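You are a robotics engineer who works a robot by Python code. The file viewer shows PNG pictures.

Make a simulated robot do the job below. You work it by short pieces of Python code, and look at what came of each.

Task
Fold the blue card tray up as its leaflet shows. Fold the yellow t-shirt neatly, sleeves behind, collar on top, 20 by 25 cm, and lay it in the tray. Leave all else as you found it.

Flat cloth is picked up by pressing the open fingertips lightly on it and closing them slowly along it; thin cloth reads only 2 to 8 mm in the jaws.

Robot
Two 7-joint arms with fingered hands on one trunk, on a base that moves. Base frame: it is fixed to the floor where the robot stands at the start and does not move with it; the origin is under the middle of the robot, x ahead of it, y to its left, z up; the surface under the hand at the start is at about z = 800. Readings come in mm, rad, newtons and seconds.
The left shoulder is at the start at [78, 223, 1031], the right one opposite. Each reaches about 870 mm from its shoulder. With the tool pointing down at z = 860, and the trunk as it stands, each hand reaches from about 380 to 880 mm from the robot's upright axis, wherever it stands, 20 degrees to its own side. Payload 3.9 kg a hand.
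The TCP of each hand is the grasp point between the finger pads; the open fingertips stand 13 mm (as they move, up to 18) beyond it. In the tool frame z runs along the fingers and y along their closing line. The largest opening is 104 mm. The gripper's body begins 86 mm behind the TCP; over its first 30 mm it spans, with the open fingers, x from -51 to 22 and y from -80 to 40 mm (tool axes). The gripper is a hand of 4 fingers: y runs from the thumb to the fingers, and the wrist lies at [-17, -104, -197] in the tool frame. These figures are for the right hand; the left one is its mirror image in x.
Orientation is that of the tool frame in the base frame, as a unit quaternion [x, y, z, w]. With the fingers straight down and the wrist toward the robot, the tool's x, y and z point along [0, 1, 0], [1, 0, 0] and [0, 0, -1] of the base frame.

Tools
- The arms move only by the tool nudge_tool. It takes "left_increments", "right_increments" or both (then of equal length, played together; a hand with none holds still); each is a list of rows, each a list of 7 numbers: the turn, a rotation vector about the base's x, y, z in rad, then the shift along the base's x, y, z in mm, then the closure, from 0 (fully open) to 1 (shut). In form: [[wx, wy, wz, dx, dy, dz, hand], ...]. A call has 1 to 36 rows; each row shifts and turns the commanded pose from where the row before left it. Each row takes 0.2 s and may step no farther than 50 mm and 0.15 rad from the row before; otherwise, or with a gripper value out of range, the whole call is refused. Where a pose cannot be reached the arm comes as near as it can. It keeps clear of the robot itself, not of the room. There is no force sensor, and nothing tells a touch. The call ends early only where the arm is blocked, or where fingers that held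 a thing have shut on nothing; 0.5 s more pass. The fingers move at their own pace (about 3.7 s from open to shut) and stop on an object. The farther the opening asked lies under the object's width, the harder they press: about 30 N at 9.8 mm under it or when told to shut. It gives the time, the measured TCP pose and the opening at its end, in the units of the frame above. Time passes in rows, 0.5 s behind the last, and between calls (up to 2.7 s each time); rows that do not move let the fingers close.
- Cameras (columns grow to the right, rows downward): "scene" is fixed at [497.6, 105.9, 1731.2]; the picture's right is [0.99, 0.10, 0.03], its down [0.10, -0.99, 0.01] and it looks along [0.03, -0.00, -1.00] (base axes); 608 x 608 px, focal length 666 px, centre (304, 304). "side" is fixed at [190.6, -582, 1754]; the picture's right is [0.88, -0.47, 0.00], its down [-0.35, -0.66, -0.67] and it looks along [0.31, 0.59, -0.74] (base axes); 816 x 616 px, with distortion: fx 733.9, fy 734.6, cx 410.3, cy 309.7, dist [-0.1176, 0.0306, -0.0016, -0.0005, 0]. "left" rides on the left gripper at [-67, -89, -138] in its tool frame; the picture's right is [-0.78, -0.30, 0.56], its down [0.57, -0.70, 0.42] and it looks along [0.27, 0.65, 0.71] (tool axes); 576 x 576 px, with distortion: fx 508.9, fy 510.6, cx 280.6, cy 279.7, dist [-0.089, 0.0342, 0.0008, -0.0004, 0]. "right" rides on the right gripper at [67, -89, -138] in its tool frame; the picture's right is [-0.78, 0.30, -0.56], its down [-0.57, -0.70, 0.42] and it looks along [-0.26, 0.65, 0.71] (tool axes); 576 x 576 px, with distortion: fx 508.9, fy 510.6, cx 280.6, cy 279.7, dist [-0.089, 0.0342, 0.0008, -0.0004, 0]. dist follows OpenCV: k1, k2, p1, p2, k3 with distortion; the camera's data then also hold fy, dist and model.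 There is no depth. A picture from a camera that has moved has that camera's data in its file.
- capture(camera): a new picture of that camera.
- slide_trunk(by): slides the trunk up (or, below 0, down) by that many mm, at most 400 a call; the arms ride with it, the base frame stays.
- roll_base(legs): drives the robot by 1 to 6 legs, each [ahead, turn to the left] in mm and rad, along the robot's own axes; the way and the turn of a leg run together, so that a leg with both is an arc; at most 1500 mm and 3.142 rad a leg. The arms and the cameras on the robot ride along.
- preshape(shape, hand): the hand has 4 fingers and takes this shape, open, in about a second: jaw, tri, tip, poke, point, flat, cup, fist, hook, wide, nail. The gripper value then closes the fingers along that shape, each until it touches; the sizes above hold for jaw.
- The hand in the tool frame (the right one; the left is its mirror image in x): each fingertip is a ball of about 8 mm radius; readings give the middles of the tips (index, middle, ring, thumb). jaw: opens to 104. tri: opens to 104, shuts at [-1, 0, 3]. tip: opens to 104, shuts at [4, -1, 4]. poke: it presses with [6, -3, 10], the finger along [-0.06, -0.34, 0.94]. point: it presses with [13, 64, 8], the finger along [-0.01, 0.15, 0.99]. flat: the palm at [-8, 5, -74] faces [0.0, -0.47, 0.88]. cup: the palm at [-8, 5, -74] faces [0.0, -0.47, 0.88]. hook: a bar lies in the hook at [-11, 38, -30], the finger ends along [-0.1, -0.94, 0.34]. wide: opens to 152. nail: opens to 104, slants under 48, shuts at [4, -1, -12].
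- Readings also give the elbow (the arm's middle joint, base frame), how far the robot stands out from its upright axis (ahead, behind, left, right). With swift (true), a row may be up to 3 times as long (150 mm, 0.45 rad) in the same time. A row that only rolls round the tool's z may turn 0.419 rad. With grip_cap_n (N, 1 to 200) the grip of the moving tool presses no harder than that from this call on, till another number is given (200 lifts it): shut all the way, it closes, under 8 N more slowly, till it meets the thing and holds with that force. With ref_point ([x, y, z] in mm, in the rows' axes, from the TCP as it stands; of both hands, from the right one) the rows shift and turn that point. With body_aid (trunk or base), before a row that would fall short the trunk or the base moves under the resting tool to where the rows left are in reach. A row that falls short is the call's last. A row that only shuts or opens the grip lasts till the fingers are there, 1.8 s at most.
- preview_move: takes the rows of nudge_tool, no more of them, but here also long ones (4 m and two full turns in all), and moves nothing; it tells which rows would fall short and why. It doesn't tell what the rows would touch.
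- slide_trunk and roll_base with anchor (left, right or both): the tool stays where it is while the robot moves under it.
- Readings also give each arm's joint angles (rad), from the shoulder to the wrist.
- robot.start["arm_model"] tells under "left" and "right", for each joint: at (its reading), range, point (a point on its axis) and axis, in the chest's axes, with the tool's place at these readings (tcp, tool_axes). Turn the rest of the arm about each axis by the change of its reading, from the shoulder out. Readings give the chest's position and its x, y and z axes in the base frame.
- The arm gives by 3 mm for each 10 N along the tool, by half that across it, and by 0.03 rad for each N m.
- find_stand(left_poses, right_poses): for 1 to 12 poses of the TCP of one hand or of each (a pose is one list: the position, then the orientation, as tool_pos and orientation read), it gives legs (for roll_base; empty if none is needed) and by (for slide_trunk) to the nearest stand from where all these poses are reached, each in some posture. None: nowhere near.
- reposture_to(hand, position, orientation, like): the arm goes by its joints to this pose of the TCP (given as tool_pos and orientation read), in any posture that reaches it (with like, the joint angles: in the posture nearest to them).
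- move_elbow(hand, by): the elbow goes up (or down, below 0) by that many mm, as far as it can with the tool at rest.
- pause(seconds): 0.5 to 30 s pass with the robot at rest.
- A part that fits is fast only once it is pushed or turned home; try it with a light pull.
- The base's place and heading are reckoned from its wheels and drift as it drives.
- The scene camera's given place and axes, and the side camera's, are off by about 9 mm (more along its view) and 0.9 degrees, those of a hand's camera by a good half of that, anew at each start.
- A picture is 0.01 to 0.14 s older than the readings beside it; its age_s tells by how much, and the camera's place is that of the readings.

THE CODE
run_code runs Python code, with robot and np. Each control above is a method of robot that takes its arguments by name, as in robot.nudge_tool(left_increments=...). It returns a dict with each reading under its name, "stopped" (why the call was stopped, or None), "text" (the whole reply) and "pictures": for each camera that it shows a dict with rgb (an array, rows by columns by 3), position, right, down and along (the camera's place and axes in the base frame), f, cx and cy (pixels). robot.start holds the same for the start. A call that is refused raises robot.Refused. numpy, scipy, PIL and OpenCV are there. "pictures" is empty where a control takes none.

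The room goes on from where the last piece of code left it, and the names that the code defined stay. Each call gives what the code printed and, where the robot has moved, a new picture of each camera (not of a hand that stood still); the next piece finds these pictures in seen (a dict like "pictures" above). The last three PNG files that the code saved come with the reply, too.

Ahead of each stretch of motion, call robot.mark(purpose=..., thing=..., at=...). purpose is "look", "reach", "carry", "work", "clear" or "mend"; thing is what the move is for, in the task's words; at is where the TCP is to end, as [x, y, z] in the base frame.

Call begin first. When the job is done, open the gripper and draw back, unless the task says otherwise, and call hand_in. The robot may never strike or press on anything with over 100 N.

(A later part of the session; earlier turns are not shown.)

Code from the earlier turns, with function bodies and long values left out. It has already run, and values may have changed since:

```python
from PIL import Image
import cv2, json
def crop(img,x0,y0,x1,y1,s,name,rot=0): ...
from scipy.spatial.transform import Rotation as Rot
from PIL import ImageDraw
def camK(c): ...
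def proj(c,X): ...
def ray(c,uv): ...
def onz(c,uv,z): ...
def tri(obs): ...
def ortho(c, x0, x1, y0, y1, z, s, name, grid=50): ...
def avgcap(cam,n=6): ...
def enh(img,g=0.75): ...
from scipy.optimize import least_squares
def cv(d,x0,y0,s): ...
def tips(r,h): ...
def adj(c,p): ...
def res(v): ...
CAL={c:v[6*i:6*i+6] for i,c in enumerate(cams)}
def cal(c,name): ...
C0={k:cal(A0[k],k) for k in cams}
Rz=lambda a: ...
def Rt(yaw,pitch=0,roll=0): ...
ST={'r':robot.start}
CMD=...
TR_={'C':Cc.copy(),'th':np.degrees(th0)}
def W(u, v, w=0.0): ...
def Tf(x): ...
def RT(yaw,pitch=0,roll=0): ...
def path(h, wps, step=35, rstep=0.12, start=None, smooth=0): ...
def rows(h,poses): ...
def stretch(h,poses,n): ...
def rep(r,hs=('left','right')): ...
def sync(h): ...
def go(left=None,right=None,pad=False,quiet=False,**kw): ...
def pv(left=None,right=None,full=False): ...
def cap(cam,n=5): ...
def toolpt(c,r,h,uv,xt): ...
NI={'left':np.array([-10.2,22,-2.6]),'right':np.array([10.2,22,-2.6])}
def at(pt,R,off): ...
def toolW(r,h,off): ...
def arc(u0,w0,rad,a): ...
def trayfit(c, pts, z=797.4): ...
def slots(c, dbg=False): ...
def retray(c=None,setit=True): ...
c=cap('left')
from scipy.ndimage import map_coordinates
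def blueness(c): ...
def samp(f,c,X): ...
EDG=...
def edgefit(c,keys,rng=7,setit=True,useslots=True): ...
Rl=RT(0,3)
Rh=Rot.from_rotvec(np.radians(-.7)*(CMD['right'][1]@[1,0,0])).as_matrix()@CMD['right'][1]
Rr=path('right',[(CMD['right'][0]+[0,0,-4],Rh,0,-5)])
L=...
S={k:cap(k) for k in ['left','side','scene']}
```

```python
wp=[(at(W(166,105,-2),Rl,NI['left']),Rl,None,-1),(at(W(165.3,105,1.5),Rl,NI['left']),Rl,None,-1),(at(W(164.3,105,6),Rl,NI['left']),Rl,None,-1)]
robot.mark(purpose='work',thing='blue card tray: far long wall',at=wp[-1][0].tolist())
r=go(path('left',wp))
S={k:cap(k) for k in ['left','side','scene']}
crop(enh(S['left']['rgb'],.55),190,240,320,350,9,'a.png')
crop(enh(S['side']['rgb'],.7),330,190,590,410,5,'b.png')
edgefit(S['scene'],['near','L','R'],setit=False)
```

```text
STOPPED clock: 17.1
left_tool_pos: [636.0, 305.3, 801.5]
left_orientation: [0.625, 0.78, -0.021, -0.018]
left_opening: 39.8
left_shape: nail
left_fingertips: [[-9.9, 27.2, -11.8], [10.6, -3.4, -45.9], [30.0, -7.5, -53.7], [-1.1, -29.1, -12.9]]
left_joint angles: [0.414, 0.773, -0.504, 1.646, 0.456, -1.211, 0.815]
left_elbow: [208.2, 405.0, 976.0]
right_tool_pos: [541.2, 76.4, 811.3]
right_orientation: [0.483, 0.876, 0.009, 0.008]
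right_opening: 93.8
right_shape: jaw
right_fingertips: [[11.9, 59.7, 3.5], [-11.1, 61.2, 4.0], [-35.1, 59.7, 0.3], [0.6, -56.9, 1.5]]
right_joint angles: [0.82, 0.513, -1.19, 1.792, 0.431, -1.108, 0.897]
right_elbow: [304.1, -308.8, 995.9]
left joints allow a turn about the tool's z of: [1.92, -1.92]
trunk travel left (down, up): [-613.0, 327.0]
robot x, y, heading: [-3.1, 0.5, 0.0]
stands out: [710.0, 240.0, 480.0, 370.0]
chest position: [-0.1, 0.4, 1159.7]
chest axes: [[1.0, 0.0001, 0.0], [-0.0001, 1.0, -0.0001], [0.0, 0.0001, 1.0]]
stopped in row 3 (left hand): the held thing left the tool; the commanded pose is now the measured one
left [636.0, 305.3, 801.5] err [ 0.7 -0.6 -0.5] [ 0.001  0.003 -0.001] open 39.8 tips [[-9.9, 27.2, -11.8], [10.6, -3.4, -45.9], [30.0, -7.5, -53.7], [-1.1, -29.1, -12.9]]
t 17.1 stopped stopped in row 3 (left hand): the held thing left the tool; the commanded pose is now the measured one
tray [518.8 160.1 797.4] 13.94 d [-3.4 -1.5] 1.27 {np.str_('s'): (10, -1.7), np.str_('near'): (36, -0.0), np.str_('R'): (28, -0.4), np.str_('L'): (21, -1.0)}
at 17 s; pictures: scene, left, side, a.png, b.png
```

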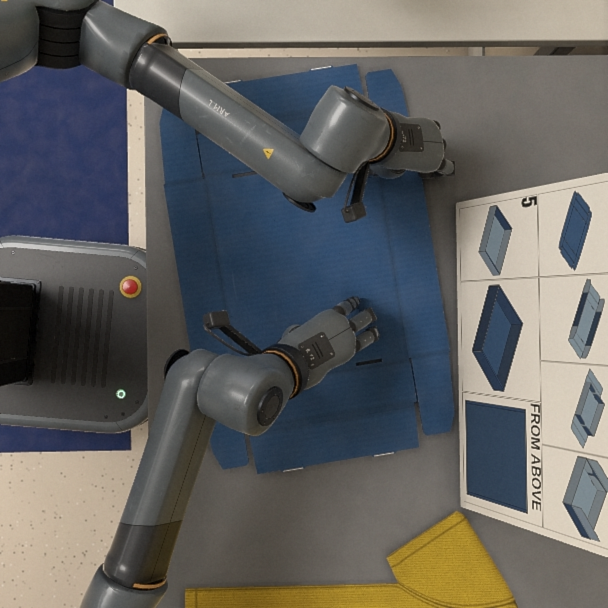

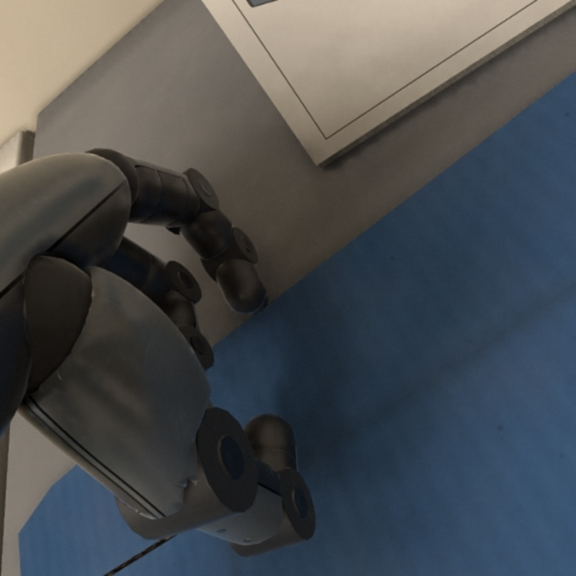

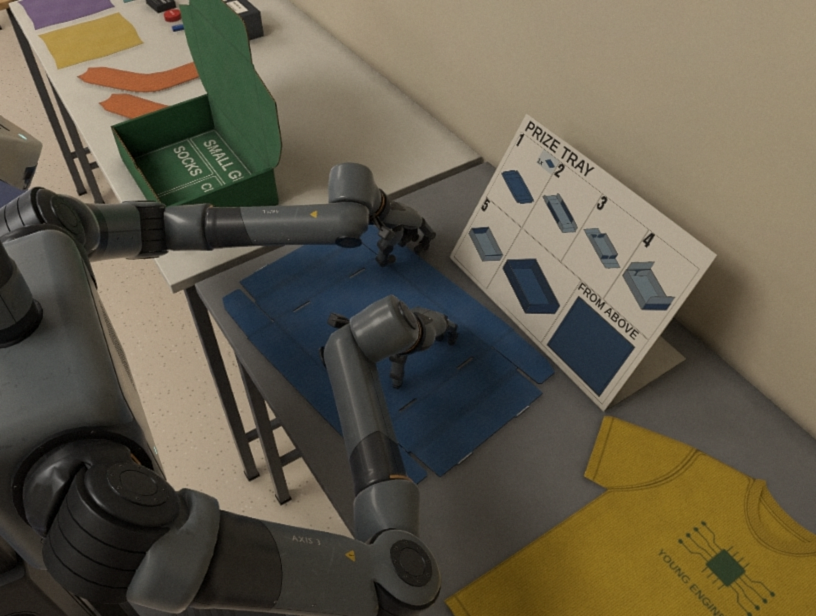

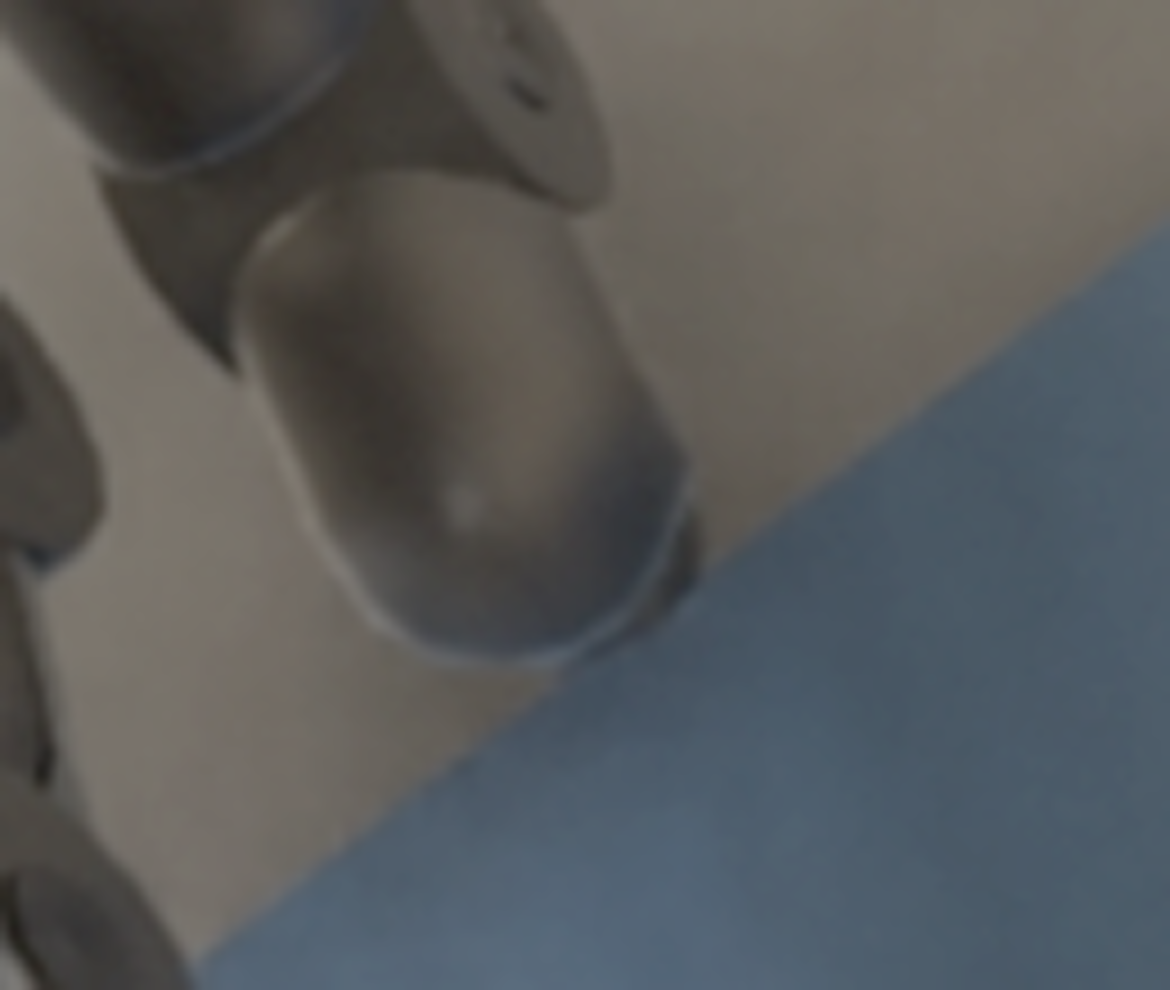

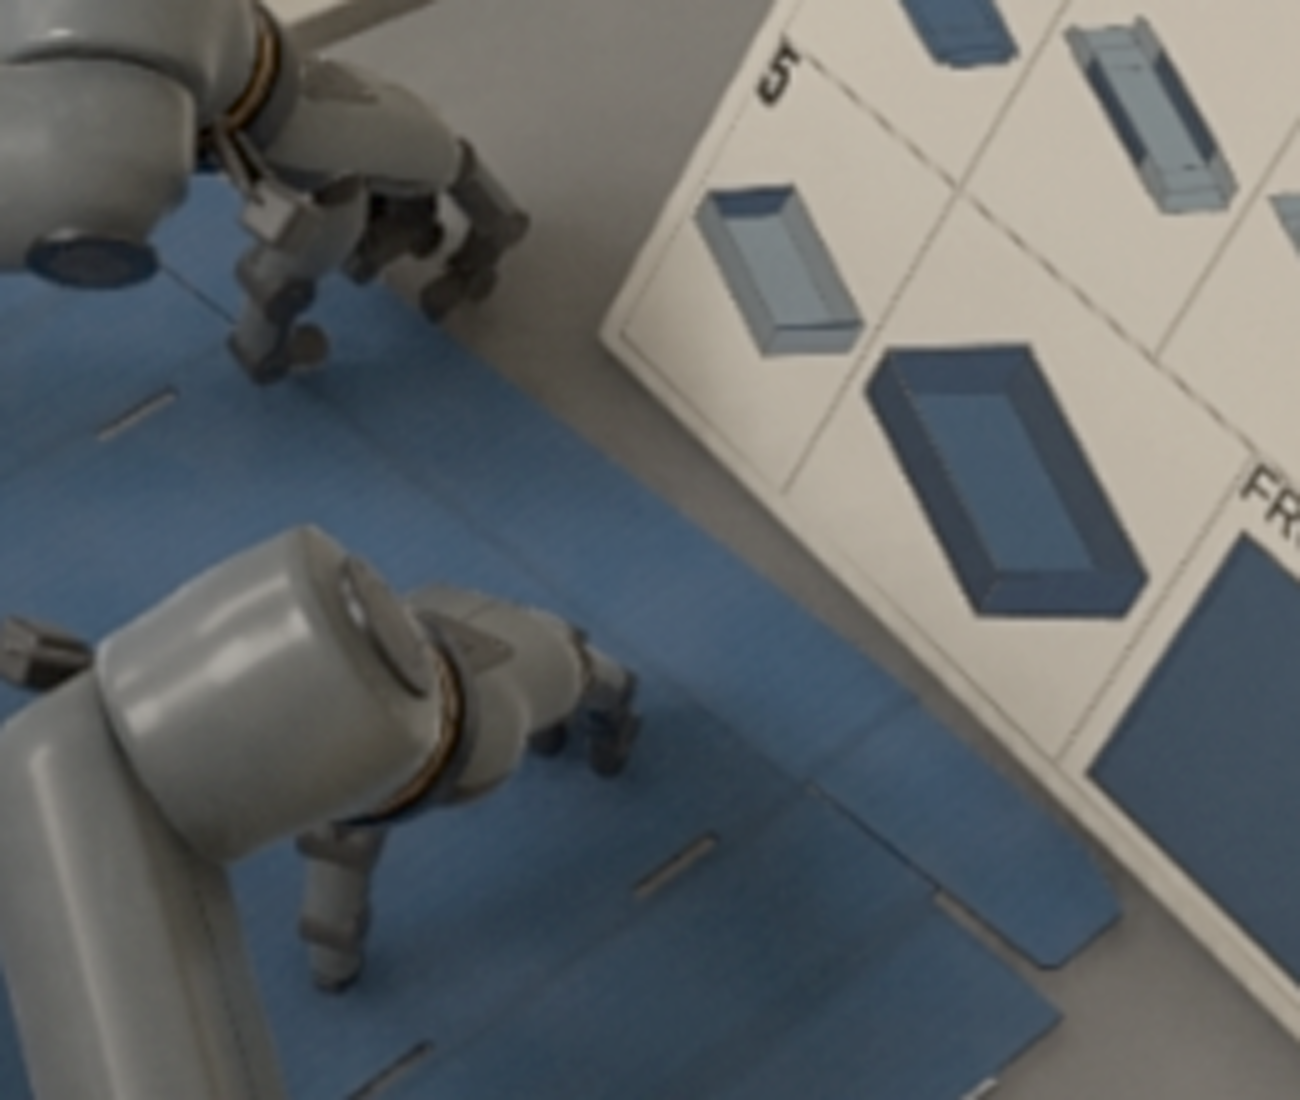

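```python
sync('left')
edgefit(S['scene'],['near','L','R'],useslots=False)
def edge_u(c,w,vs,u0=176.5,rng=14,sg=1):
    f=blueness(c);s=np.arange(-rng,rng+.01,.25);o=[]
    for v in vs:
        g=samp(f,c,np.array([W(sg*(u0+x),v,w) for x in s]));d=g[:-12]-g[12:];i=np.argmax(d)
        o.append(round(u0+s[i+6],1) if d[i]>.1 else None)
    return o
vs=[-130,-90,-50,-10,30,60,90]
for w in(0,4,8):
    for k in['scene','side','left']: print(w,k,edge_u(S[k],w,vs))
```

```text
tray [518.8 160.2 797.4] 13.91 d [-3.4 -1.5] 1.24 {np.str_('near'): (36, 0.0), np.str_('R'): (28, -0.4), np.str_('L'): (21, -0.9)}
0 scene [np.float64(178.5), np.float64(177.8), np.float64(178.8), np.float64(178.2), np.float64(177.5), np.float64(178.0), np.float64(178.5)]
0 side [np.float64(178.2), None, None, np.float64(178.0), None, np.float64(177.8), np.float64(176.8)]
0 left [None, None, None, np.float64(176.8), np.float64(176.8), np.float64(176.5), np.float64(177.0)]
4 scene [np.float64(177.5), np.float64(177.0), np.float64(177.8), np.float64(177.2), np.float64(176.8), np.float64(177.2), np.float64(177.8)]
4 side [np.float64(175.0), np.float64(175.0), None, None, None, np.float64(174.8), np.float64(175.2)]
4 left [None, None, None, np.float64(173.2), np.float64(173.2), np.float64(173.5), np.float64(173.5)]
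8 scene [np.float64(176.5), np.float64(176.0), np.float64(176.8), np.float64(176.2), np.float64(175.8), np.float64(176.2), np.float64(177.0)]
8 side [np.float64(172.0), np.float64(172.5), np.float64(172.2), np.float64(172.5), None, np.float64(172.0), np.float64(172.0)]
8 left [None, None, None, np.float64(170.2), np.float64(170.2), np.float64(170.2), np.float64(170.5)]
at 17 s; pictures: none, as the robot has not moved
```

```python
robot.mark(purpose='reach',thing='blue card tray',at=W(-46,95,9).tolist())
L=path('left',[(CMD['left'][0]+[0,0,20],None,None,-1),(W(80,100,50),RT(-6),None,-2)])
Rr=path('right',[(CMD['right'][0]+[0,0,4],None,0,-3)])
r=go(L,Rr,grip_cap_n=200)
r=robot.preshape(shape='jaw',hand='left');ST['r']=r;CMD['left'][2]=0
Rl=RT(-12,-1)
L=path('left',[(W(-20,96,45),Rl,0,-3),(W(-46,95,25),Rl,0,-2),(W(-46,95,13),Rl,0,-2),(W(-46,95,8.5),Rl,0,-2)],smooth=1)
r=go(L);rep(r,['right'])
S={k:cap(k) for k in ['left','scene']}
edgefit(S['scene'],['far','near','L','R'])
print(Tf(tips(r,'left')).round(1),Tf(tips(r,'right')).round(1))
```

```text
left [571.5, 276.0, 847.5] err [-0.9 -0.5  0.1] [-0.003 -0.    -0.001] open 39.8 tips [[-9.9, 27.2, -11.8], [10.6, -3.4, -45.9], [30.0, -7.5, -53.7], [-1.1, -29.1, -12.9]]
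right [541.4, 76.2, 813.6] err [0.1 0.8 6.2] [ 0.002 -0.008  0.003] open 97.4 tips [[11.9, 59.7, 3.5], [-11.7, 59.8, 4.1], [-35.1, 59.7, 0.3], [-0.8, -58.2, 1.7]]
t 18.5 stopped None
left [451.4, 241.6, 808.7] err [0.1 0.3 2.8] [ 0.003 -0.005 -0.002] open 101.0 tips [[-11.6, 58.9, 3.0], [10.7, 60.1, 2.8], [34.9, 59.7, 0.5], [0.7, -60.7, 0.7]]
t 21.7 stopped None
right [540.6, 76.2, 813.9] err [-0.7  0.8  6.5] [ 0.001 -0.01   0.003] open 101.9 tips [[11.9, 59.7, 3.5], [-11.7, 59.8, 4.1], [-35.1, 59.7, 0.3], [0.5, -60.3, 1.2]]
t 21.7 stopped None
tray [519.7 160.3 797.4] 13.99 d [ 0.9 -0. ] 0.08 {np.str_('far'): (57, -0.1), np.str_('R'): (29, -0.4), np.str_('L'): (29, -0.6), np.str_('near'): (34, -1.0), np.str_('s'): (20, -0.2)}
[[   8.6   71.6    9.6]
 [  14.5   93.1    9.9]
 [  19.1  116.9   12.2]
 [-105.7  108.9    9.2]] [[  53.   -56.7   14.2]
 [  60.5  -79.1   13.7]
 [  67.7 -101.4   17.6]
 [ -57.4 -105.1   14. ]]
at 22 s; pictures: scene, right, left, side
```

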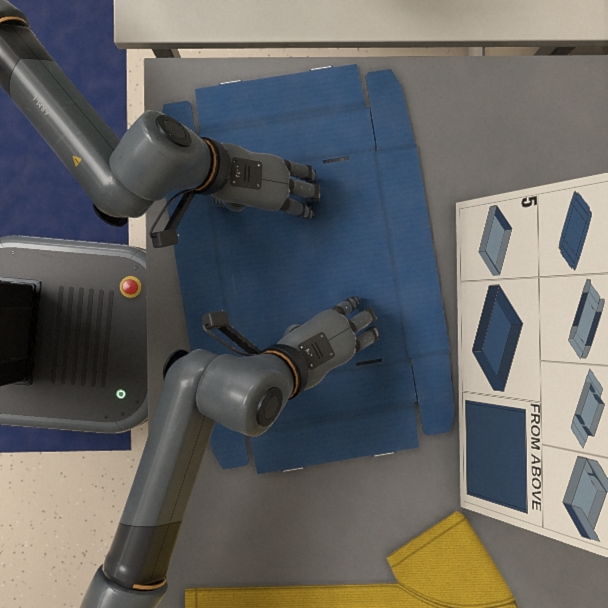

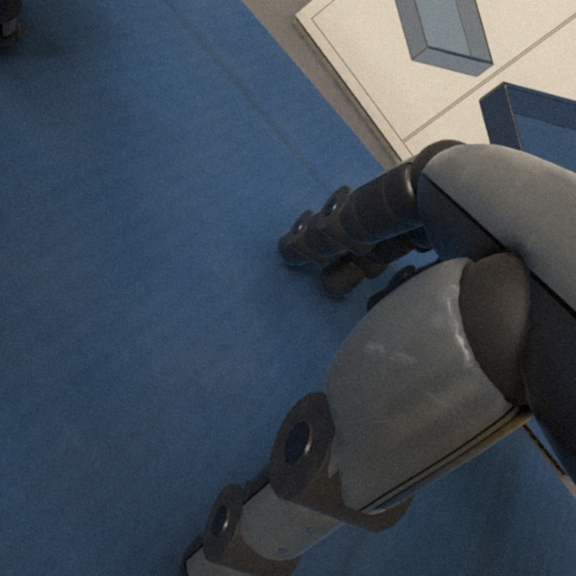

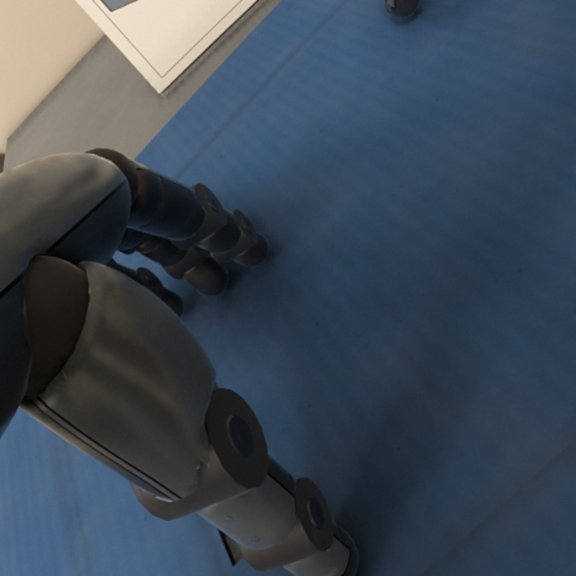

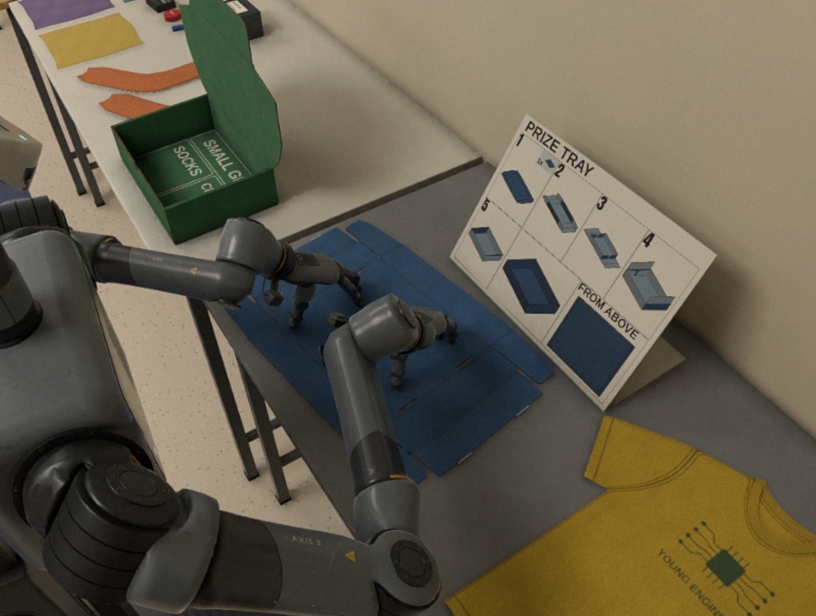

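```python
sync('right')
sav=dict(TR_)
for back in(150,200):
    TR_={'C':np.array([375.7+back,104.6,797.4]),'th':5.2}
    print('back',back)
    print(robot.preview_move(left_increments=rows('left',path('left',[(W(-135,100,0),RT(0,-25),0,48),(W(-90,100,40),None,0,48),(W(-95,230,0),RT(-90,-25),0,48)],rstep=.3)))['text'].split('\n')[0])
    print(robot.preview_move(right_increments=rows('right',path('right',[(W(150,-90,10),RT(0,0),0,48),(W(-95,-230,0),RT(90,-25),0,48)],rstep=.3)))['text'].split('\n')[0])
TR_=sav
```

```text
back 150
every row is in reach
every row is in reach
back 200
every row is in reach
every row is in reach
at 22 s; pictures: scene, side
```

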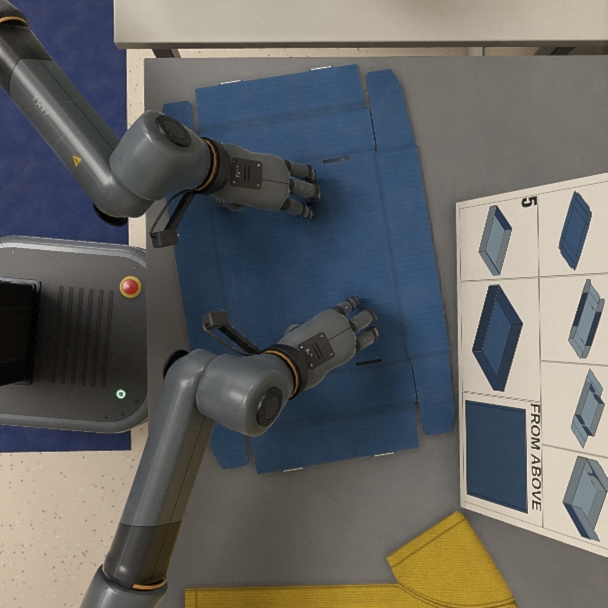

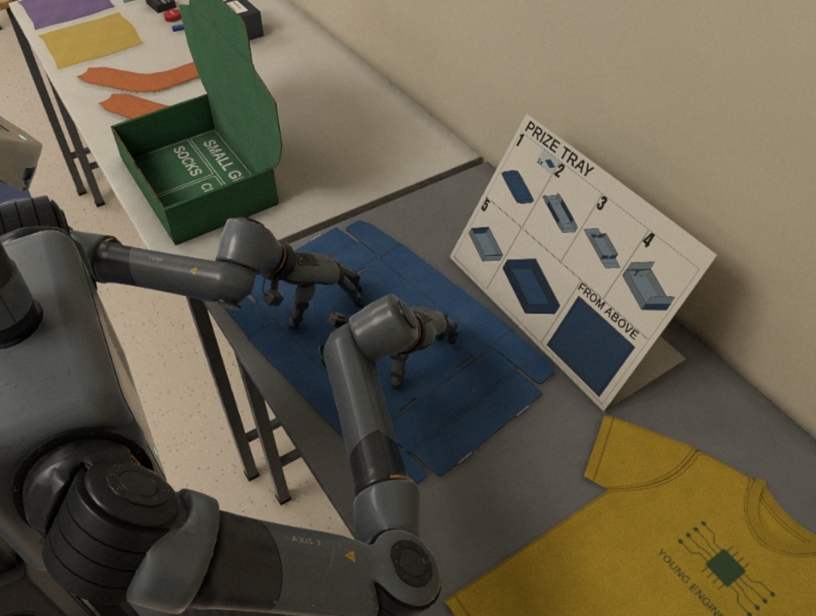

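```python
robot.mark(purpose='carry',thing='blue card tray',at=[323,195,806])
r=robot.roll_base(legs=[[-160,0]],anchor='both');ST['r']=r;rep(r);print(r['robot x, y, heading'])
S={k:cap(k) for k in ['scene']}
edgefit(S['scene'],['far','near','L','R'])
```

```text
left [451.5, 238.8, 809.2] err [ 0.2 -2.5  3.3] [-0.    -0.008 -0.005] open 90.0 tips [[-11.6, 58.9, 3.0], [10.7, 58.4, 3.6], [34.9, 59.7, 0.5], [-0.5, -57.3, 1.0]]
right [540.4, 72.7, 813.9] err [-0.2 -3.5  0. ] [ 0.001 -0.003 -0.004] open 101.7 tips [[11.9, 59.7, 3.5], [-11.7, 59.8, 4.1], [-35.1, 59.7, 0.3], [0.5, -60.3, 1.2]]
t 25.6 stopped None
[-159.8, -1.0, -0.003]
tray [519.8 160.3 797.4] 13.98 d [ 0.1 -0.1] -0.0 {np.str_('far'): (57, -0.1), np.str_('R'): (29, -0.4), np.str_('L'): (29, -0.6), np.str_('near'): (32, -0.9), np.str_('s'): (20, -0.2)}
at 26 s; pictures: scene, right, left, side
```

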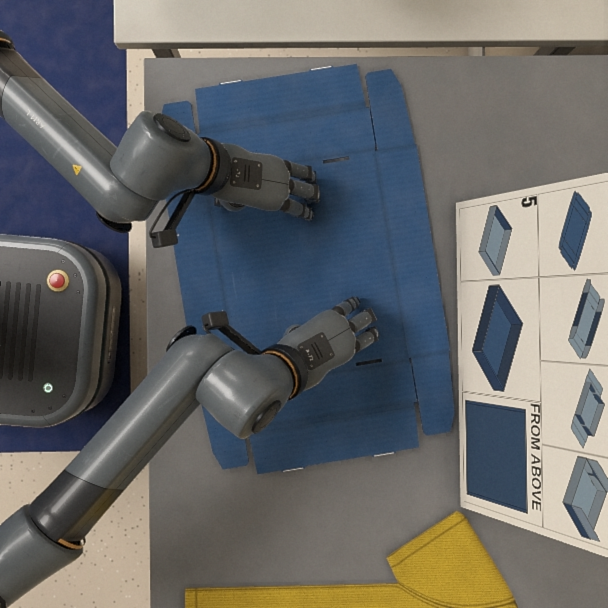

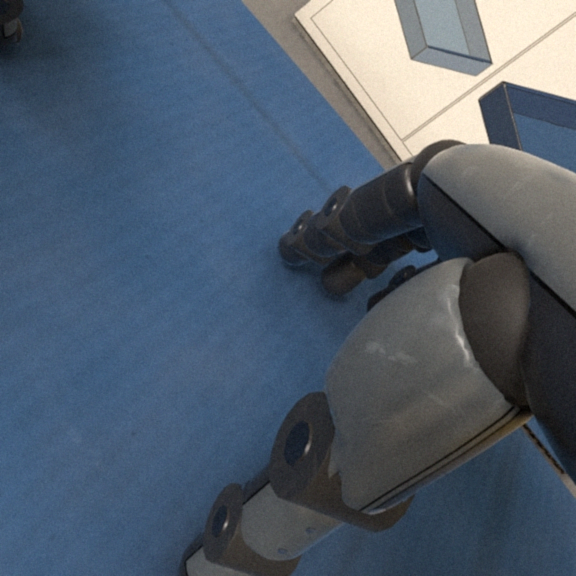

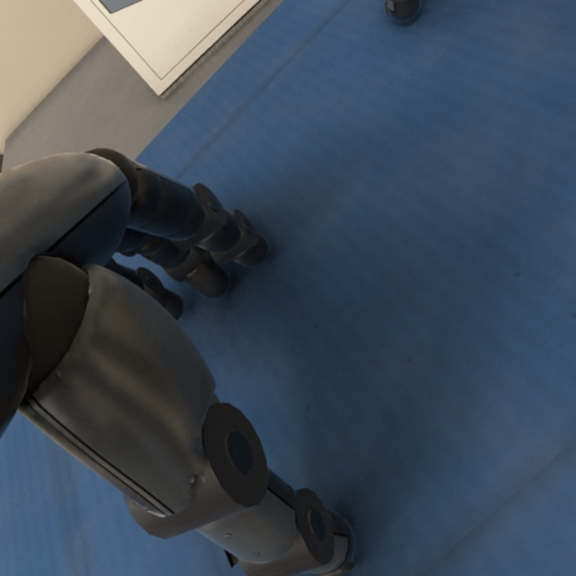

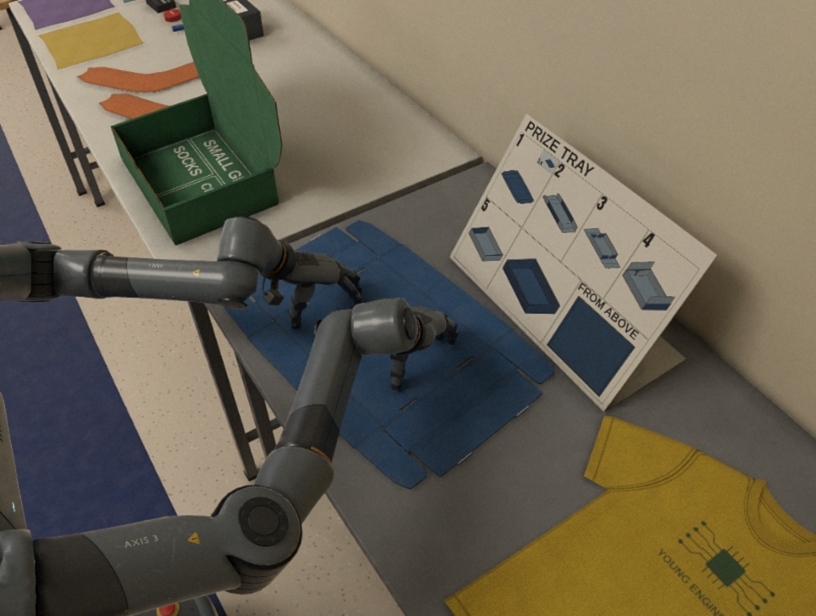

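```python
DR={'R':Rz(-0.0032),'t':None};DR['t']=np.array([496,155.75,0])-DR['R']@np.array([496,158.9,0])
def D(x): return np.asarray(x,float)@DR['R'].T+DR['t']
def cal(c,name):
    c=adj(c,CAL[name])
    if name in('scene','side'):
        for k in('right','down','along'): c[k]=DR['R']@c[k]
        c['position']=D(c['position'])
    return c
TR_['C']=D(TR_['C']);TR_['th']-=np.degrees(.0032)
CMD['left'][0]=D(CMD['left'][0]);CMD['left'][1]=DR['R']@CMD['left'][1];sync('right')
def tablepts():
    c=cap('scene');return onz(c,[(146,100),(148,300),(150,560)],796)
print(tablepts().round(1))
def carry(h,C0_,th0_,C1,th1,n,start):
    o=[]
    for i in range(1,n+1):
        t=i/n;t=t*t*(3-2*t);Rr_=Rz(np.radians((th1-th0_)*t));Cn=C0_+(C1-C0_)*t
        o.append([Cn+Rr_@(start[0]-C0_),Rr_@start[1],start[2]])
    return o
C1=D([375.7,104.6,797.4]);th1=5.0
pl=path('left',[(CMD['left'][0]+[0,0,-1],None,0,-2)]);pr=path('right',[(np.r_[CMD['right'][0][:2],807.5],None,0,-2)])
L=pl+carry('left',TR_['C'],TR_['th'],C1,th1,11,pl[-1]);Rr=pr+carry('right',TR_['C'],TR_['th'],C1,th1,11,pr[-1])
pv(L,Rr)
robot.mark(purpose='carry',thing='blue card tray',at=L[-1][0].tolist())
r=go(L,Rr)
TR_['C'],TR_['th']=C1.copy(),th1
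S={k:cap(k) for k in ['scene']}
edgefit(S['scene'],['far','near','L','R'],rng=12);edgefit(S['scene'],['far','near','L','R'])
print(Tf(tips(r,'left')).round(1),Tf(tips(r,'right')).round(1),Tf(tablepts()).round(1))
```

```text
[[ 278.4  371.   796. ]
 [ 303.3   95.7  796. ]
 [ 334.8 -261.7  796. ]]
every row is in reach
left fingertips at the last pose, as now bent (base frame): [[377.0, 174.0, 807.0], [381.0, 197.0, 806.0], [384.0, 220.0, 809.0], [264.0, 199.0, 806.0]]
right fingertips at the last pose, as now bent (base frame): [[433.0, 50.0, 805.0], [443.0, 29.0, 805.0], [452.0, 7.0, 809.0], [328.0, -8.0, 805.0]]
left [320.7, 192.7, 809.6] err [0.2 0.1 4.7] [ 0.002 -0.004  0.   ] open 88.7 tips [[-11.6, 58.9, 3.0], [11.5, 59.5, 4.3], [34.9, 59.7, 0.5], [-0.8, -55.5, 0.7]]
right [383.8, 16.1, 810.7] err [0.8 0.8 3.2] [ 0.003 -0.001  0.004] open 94.7 tips [[11.9, 59.7, 3.5], [-11.7, 59.8, 4.1], [-35.1, 59.7, 0.3], [0.4, -58.6, 0.8]]
t 30.9 stopped None
tray [371.1 111.7 797.4] 6.36 d [-3.5 10.2] 1.36 {np.str_('near'): (8, 0.1), np.str_('R'): (7, -0.0), np.str_('L'): (3, 14.9)}
tray [372.3 113.4 797.4] 7.81 d [1.3 1.5] 1.44 {np.str_('near'): (5, 0.0), np.str_('R'): (23, -0.6), np.str_('L'): (18, -1.2)}
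[[ 13.7  59.3  10.4]
 [ 20.2  81.5   9.2]
 [ 26.3 104.   13.1]
 [-94.2  99.1  10.3]] [[  52.6  -70.4   11.3]
 [  59.   -93.1   10.8]
 [  65.1 -115.7   14.6]
 [ -58.3 -113.3   11. ]] [[ -58.1  268.    -1.4]
 [ -70.8   -8.1   -1.4]
 [ -88.1 -366.5   -1.4]]
at 32 s; pictures: scene, right, left, side
```

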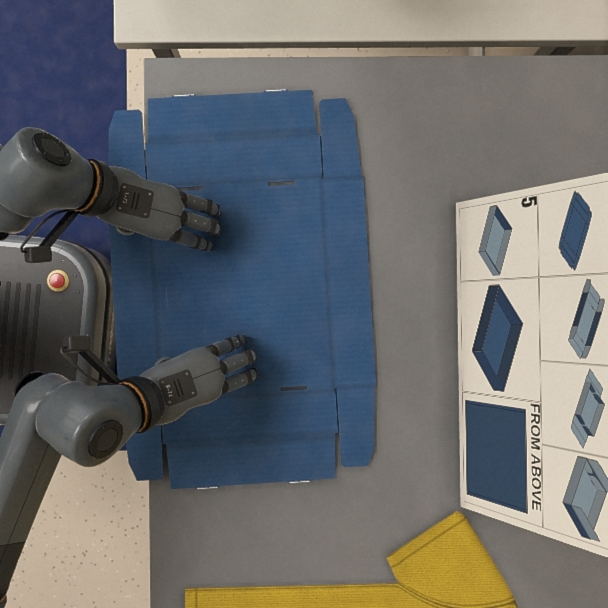

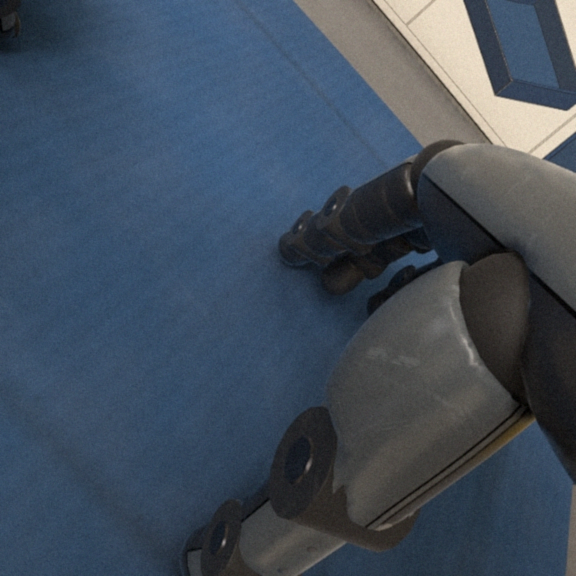

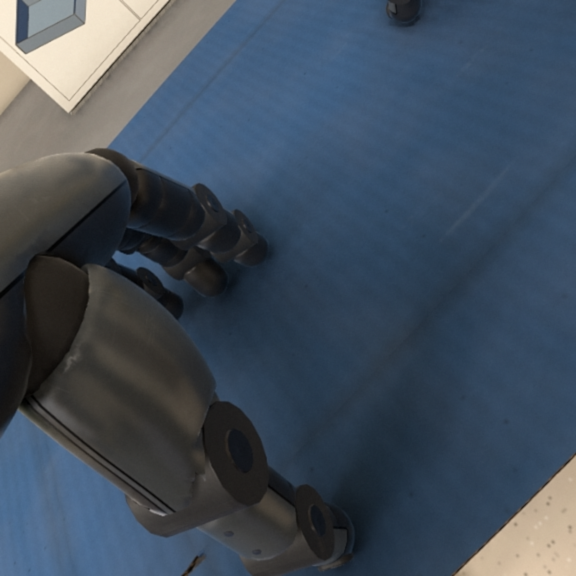

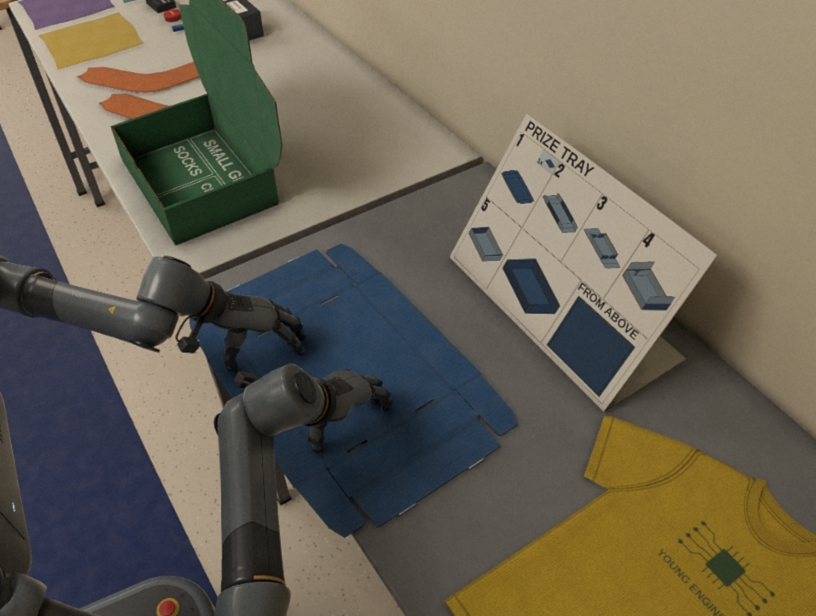

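```python
Cn,th,e=trayfit(S['scene'],{(63.5,142.4):(281,183.5),(63.5,-142.4):(293.5,389),(63.5,271):(275.5,90.5),(-63.5,271):(184,95.5),(63.5,-272):(299.5,482),(-63.5,-272):(207.5,488)})
print(Cn,th,e);TR_['C'],TR_['th']=Cn,th
edgefit(S['scene'],['far','near','L','R','Ls','Rs'])
def overlay(c,segs,box,s,name,g=.7):
    x0,y0,x1,y1=box;im=cv2.resize(enh(c['rgb'],g)[y0:y1,x0:x1],None,fx=s,fy=s,interpolation=cv2.INTER_CUBIC)
    I=Image.fromarray(im);Dr=ImageDraw.Draw(I)
    for sg in segs:
        uv=(proj(c,np.array(sg))-[x0,y0])*s
        if len(uv)==1: Dr.ellipse([*(uv[0]-3),*(uv[0]+3)],outline=(255,0,0))
        else: Dr.line([tuple(p) for p in uv],fill=(255,60,0),width=1)
    I.save(name)
segs=[[W(*p0),W(*p1)] for k in EDG for p0,p1,n in EDG[k]]+[[W(121,146),W(121,-146),W(-121,-146),W(-121,146),W(121,146)]]
overlay(S['scene'],segs,(90,70,400,510),3,'a.png')
print(Tf(tips(r,'left')).round(1),Tf(tips(r,'right')).round(1),Tf(tablepts()).round(1))
```

```text
[430.74640613 121.56856181 797.4       ] 8.039426679190385 0.561758328870809
tray [431.4 121.7 797.4] 7.92 d [0.7 0.1] -0.12 {np.str_('far'): (57, -0.2), np.str_('R'): (29, -0.5), np.str_('L'): (29, -0.7), np.str_('Ls'): (18, -2.0), np.str_('near'): (32, -1.3), np.str_('s'): (20, 0.2), np.str_('Rs'): (18, -3.1)}
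[[ -45.9   59.1   10.4]
 [ -39.4   81.3    9.2]
 [ -33.2  103.8   13.1]
 [-153.7   99.1   10.3]] [[  -7.3  -70.6   11.3]
 [  -0.9  -93.3   10.8]
 [   5.2 -115.9   14.6]
 [-118.3 -113.3   11. ]] [[-117.3  268.    -1.4]
 [-130.5   -8.1   -1.4]
 [-148.5 -366.5   -1.4]]
at 34 s; pictures: a.png
```

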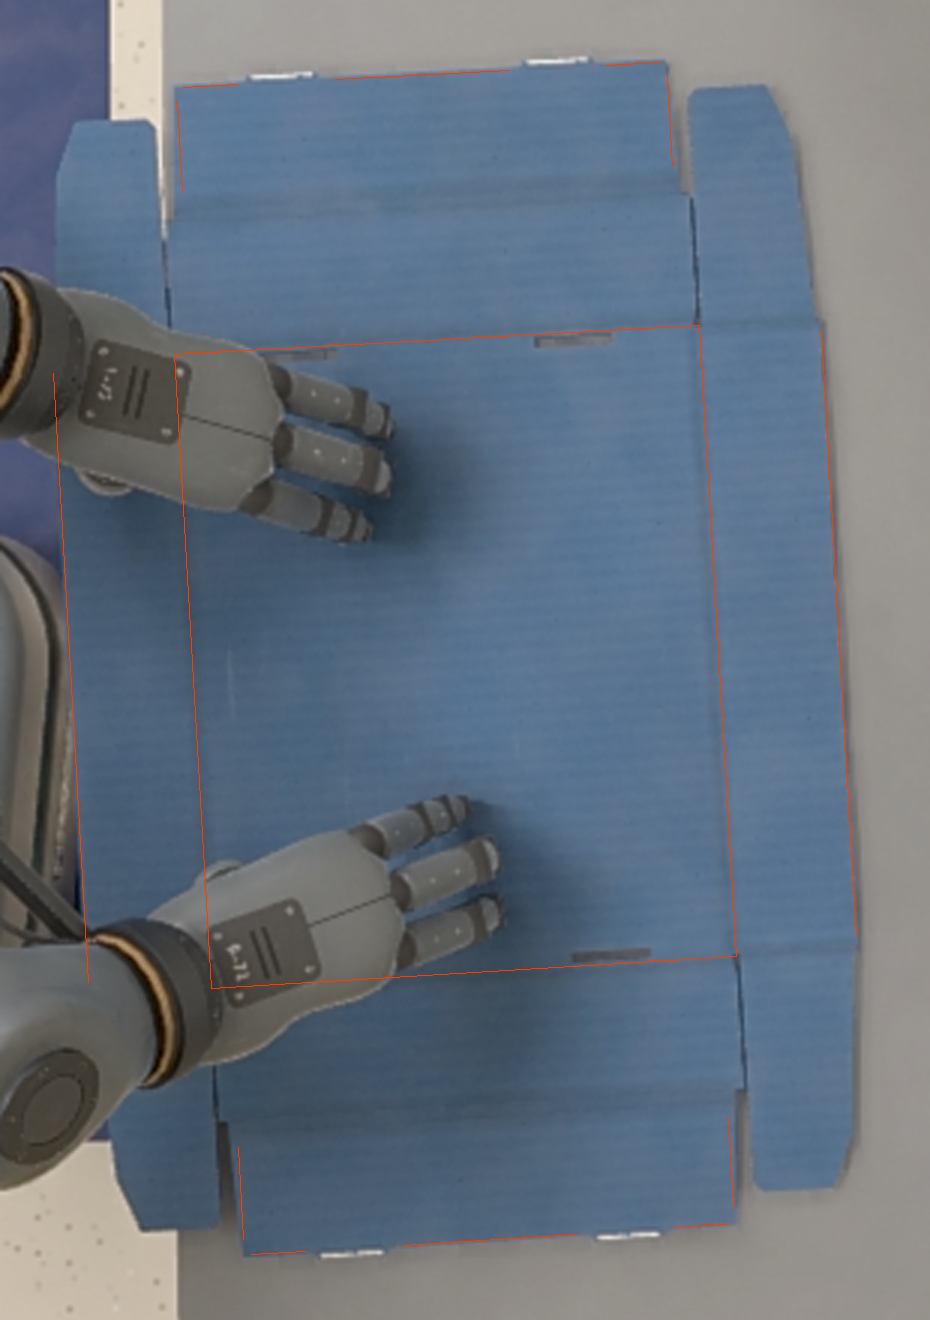

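```python
EDG['Ls']=[((115,220),(115,262),(1,0)),((-115,220),(-115,262),(-1,0))];EDG['Rs']=[((115,-220),(115,-262),(1,0)),((-115,-220),(-115,-262),(-1,0))]
robot.mark(purpose='reach',thing='blue card tray: far long wall',at=W(165,-42,50).tolist())
Rr=path('right',[(CMD['right'][0]+[8,0,22],None,0,-1),(W(60,-60,60),RT(8),0,-3),(W(165,-42,55),RT(0),0,-3)],smooth=1)
L=path('left',[(CMD['left'][0]+[0,0,10],None,0,-2)])
r=go(L,Rr,pad=True)
r=robot.preshape(shape='hook',hand='right');ST['r']=r;rep(r)
S={k:cap(k) for k in ['right','side','scene']}
crop(enh(S['side']['rgb'],.6),350,270,520,420,7,'a.png')
edgefit(S['scene'],['far','near','L','R','Ls','Rs'])
```

```text
left [319.9, 193.3, 818.8] err [-0.6  0.7  3.9] [ 0.001 -0.008 -0.001] open 100.4 tips [[-11.6, 58.9, 3.0], [11.5, 59.5, 4.3], [34.9, 59.7, 0.5], [0.0, -59.9, 1.0]]
right [589.0, 99.4, 852.4] err [-11.6  -3.4   0. ] [-0.     0.006  0.015] open 103.9 tips [[11.9, 59.7, 3.5], [-11.7, 59.8, 4.1], [-35.1, 59.7, 0.3], [-0.2, -60.3, 0.9]]
t 36.8 stopped None
left [319.9, 193.1, 818.7] err [-0.6  0.5  3.8] [ 0.001 -0.008 -0.001] open 100.4 tips [[-11.6, 58.9, 3.0], [11.5, 59.5, 4.3], [34.9, 59.7, 0.5], [0.0, -59.9, 1.0]]
right [589.1, 99.3, 852.5] err [-11.5  -3.5   0.1] [0.001 0.004 0.015] open 40.0 tips [[10.5, 35.1, -15.0], [-11.7, 40.8, -7.4], [-32.5, 34.0, -13.9], [50.0, 48.3, -42.0]]
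t 38.4 stopped None
tray [431.3 121.6 797.4] 8.01 d [-0.2 -0.1] 0.1 {np.str_('far'): (35, -0.2), np.str_('R'): (29, -0.4), np.str_('L'): (29, -0.9), np.str_('Ls'): (18, -0.2), np.str_('near'): (24, -0.9), np.str_('s'): (30, -0.1), np.str_('Rs'): (12, -0.1)}
at 38 s; pictures: scene, right, left, side, a.png
```

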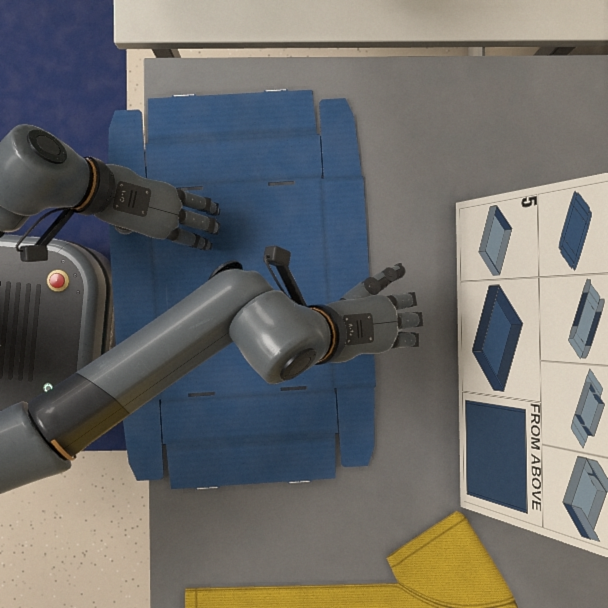

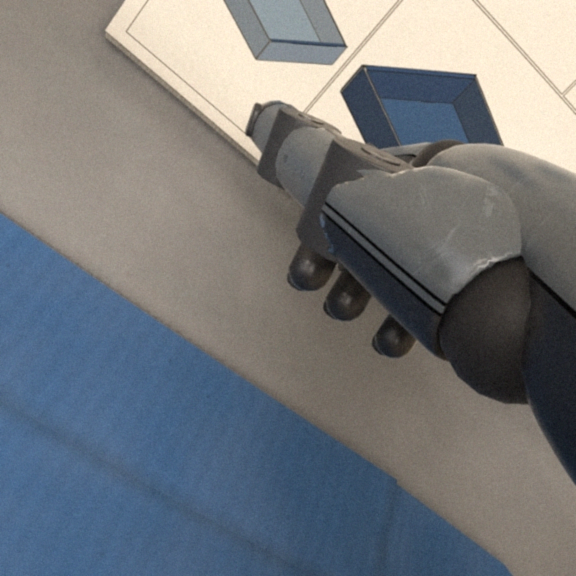

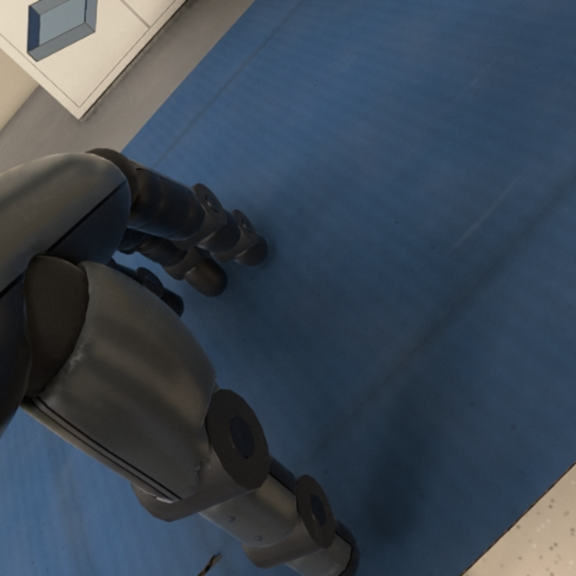

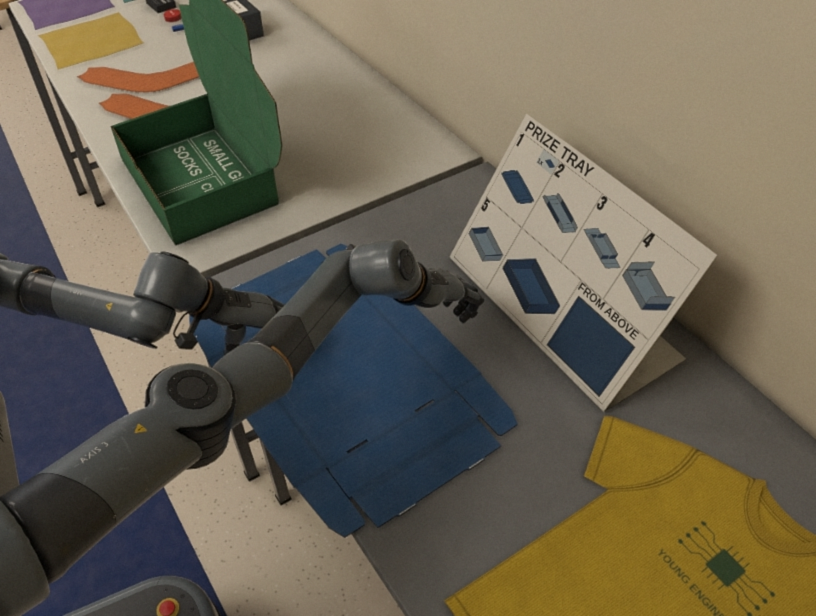

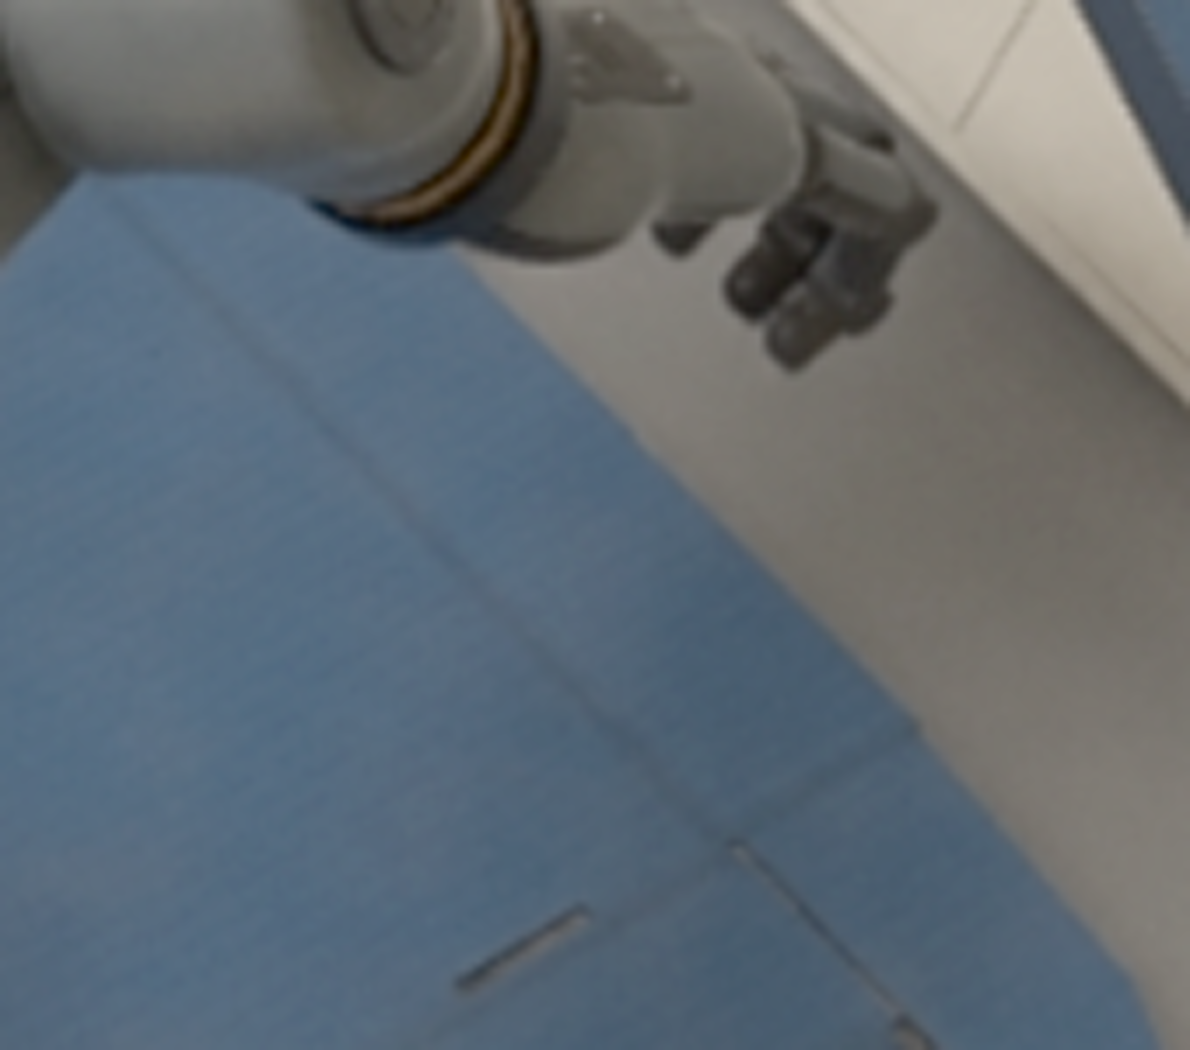

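```python
sync('left');sync('right')
HM={'right':np.array([-11.7,40.8,-7.4]),'left':np.array([11.7,40.8,-7.4])}
Rr_=RT(0,-7)
p0=W(192,-30,0);p0[2]=804.5
Rr=path('right',[(at(p0+[0,0,14],Rr_,HM['right']),Rr_,0,-3),(at(p0,Rr_,HM['right']),Rr_,0,-3)])
pv(right=Rr)
robot.mark(purpose='reach',thing='blue card tray: far edge',at=Rr[-1][0].tolist())
r=go(right=Rr);print(Tf(tips(r,'right')).round(1));rep(r,['left'])
S={k:cap(k) for k in ['right']}
crop(enh(S['right']['rgb'],.55),260,220,460,420,5,'a.png')
print(edge_u(S['right'],2.5,[0,30,60,90]))
```

```text
right hand would fall short: row 5 (row 5: the arm is stretched; short by 5.0 mm and 0.0 rad; the last pose is in reach with the trunk moved by -50.0 mm; with body_aid the robot looks for a place from which the rows are in reach)
right fingertips at the last pose, as now bent (base frame): [[616.0, 140.0, 811.0], [625.0, 119.0, 805.0], [621.0, 97.0, 810.0], [620.0, 180.0, 840.0]]
right [583.5, 122.9, 800.9] err [-1.2 -1.9  8.7] [ 0.002 -0.001 -0.004] open 40.0 tips [[9.9, 33.6, -15.9], [-10.8, 36.3, -9.6], [-32.9, 32.4, -14.6], [50.0, 48.3, -42.0]]
t 40.1 stopped None
[[182.4 -10.2  23.4]
 [185.7 -30.9  17.5]
 [181.2 -53.   21.9]
 [193.9  29.8  51.2]]
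left [320.0, 193.1, 818.5] err [ 0.1  0.  -0.2] [0. 0. 0.] open 100.4 tips [[-11.6, 58.9, 3.0], [11.5, 59.5, 4.3], [34.9, 59.7, 0.5], [0.0, -59.9, 1.0]]
t 40.1 stopped None
[np.float64(177.5), np.float64(177.5), np.float64(177.5), np.float64(177.8)]
at 40 s; pictures: scene, right, side, a.png
```

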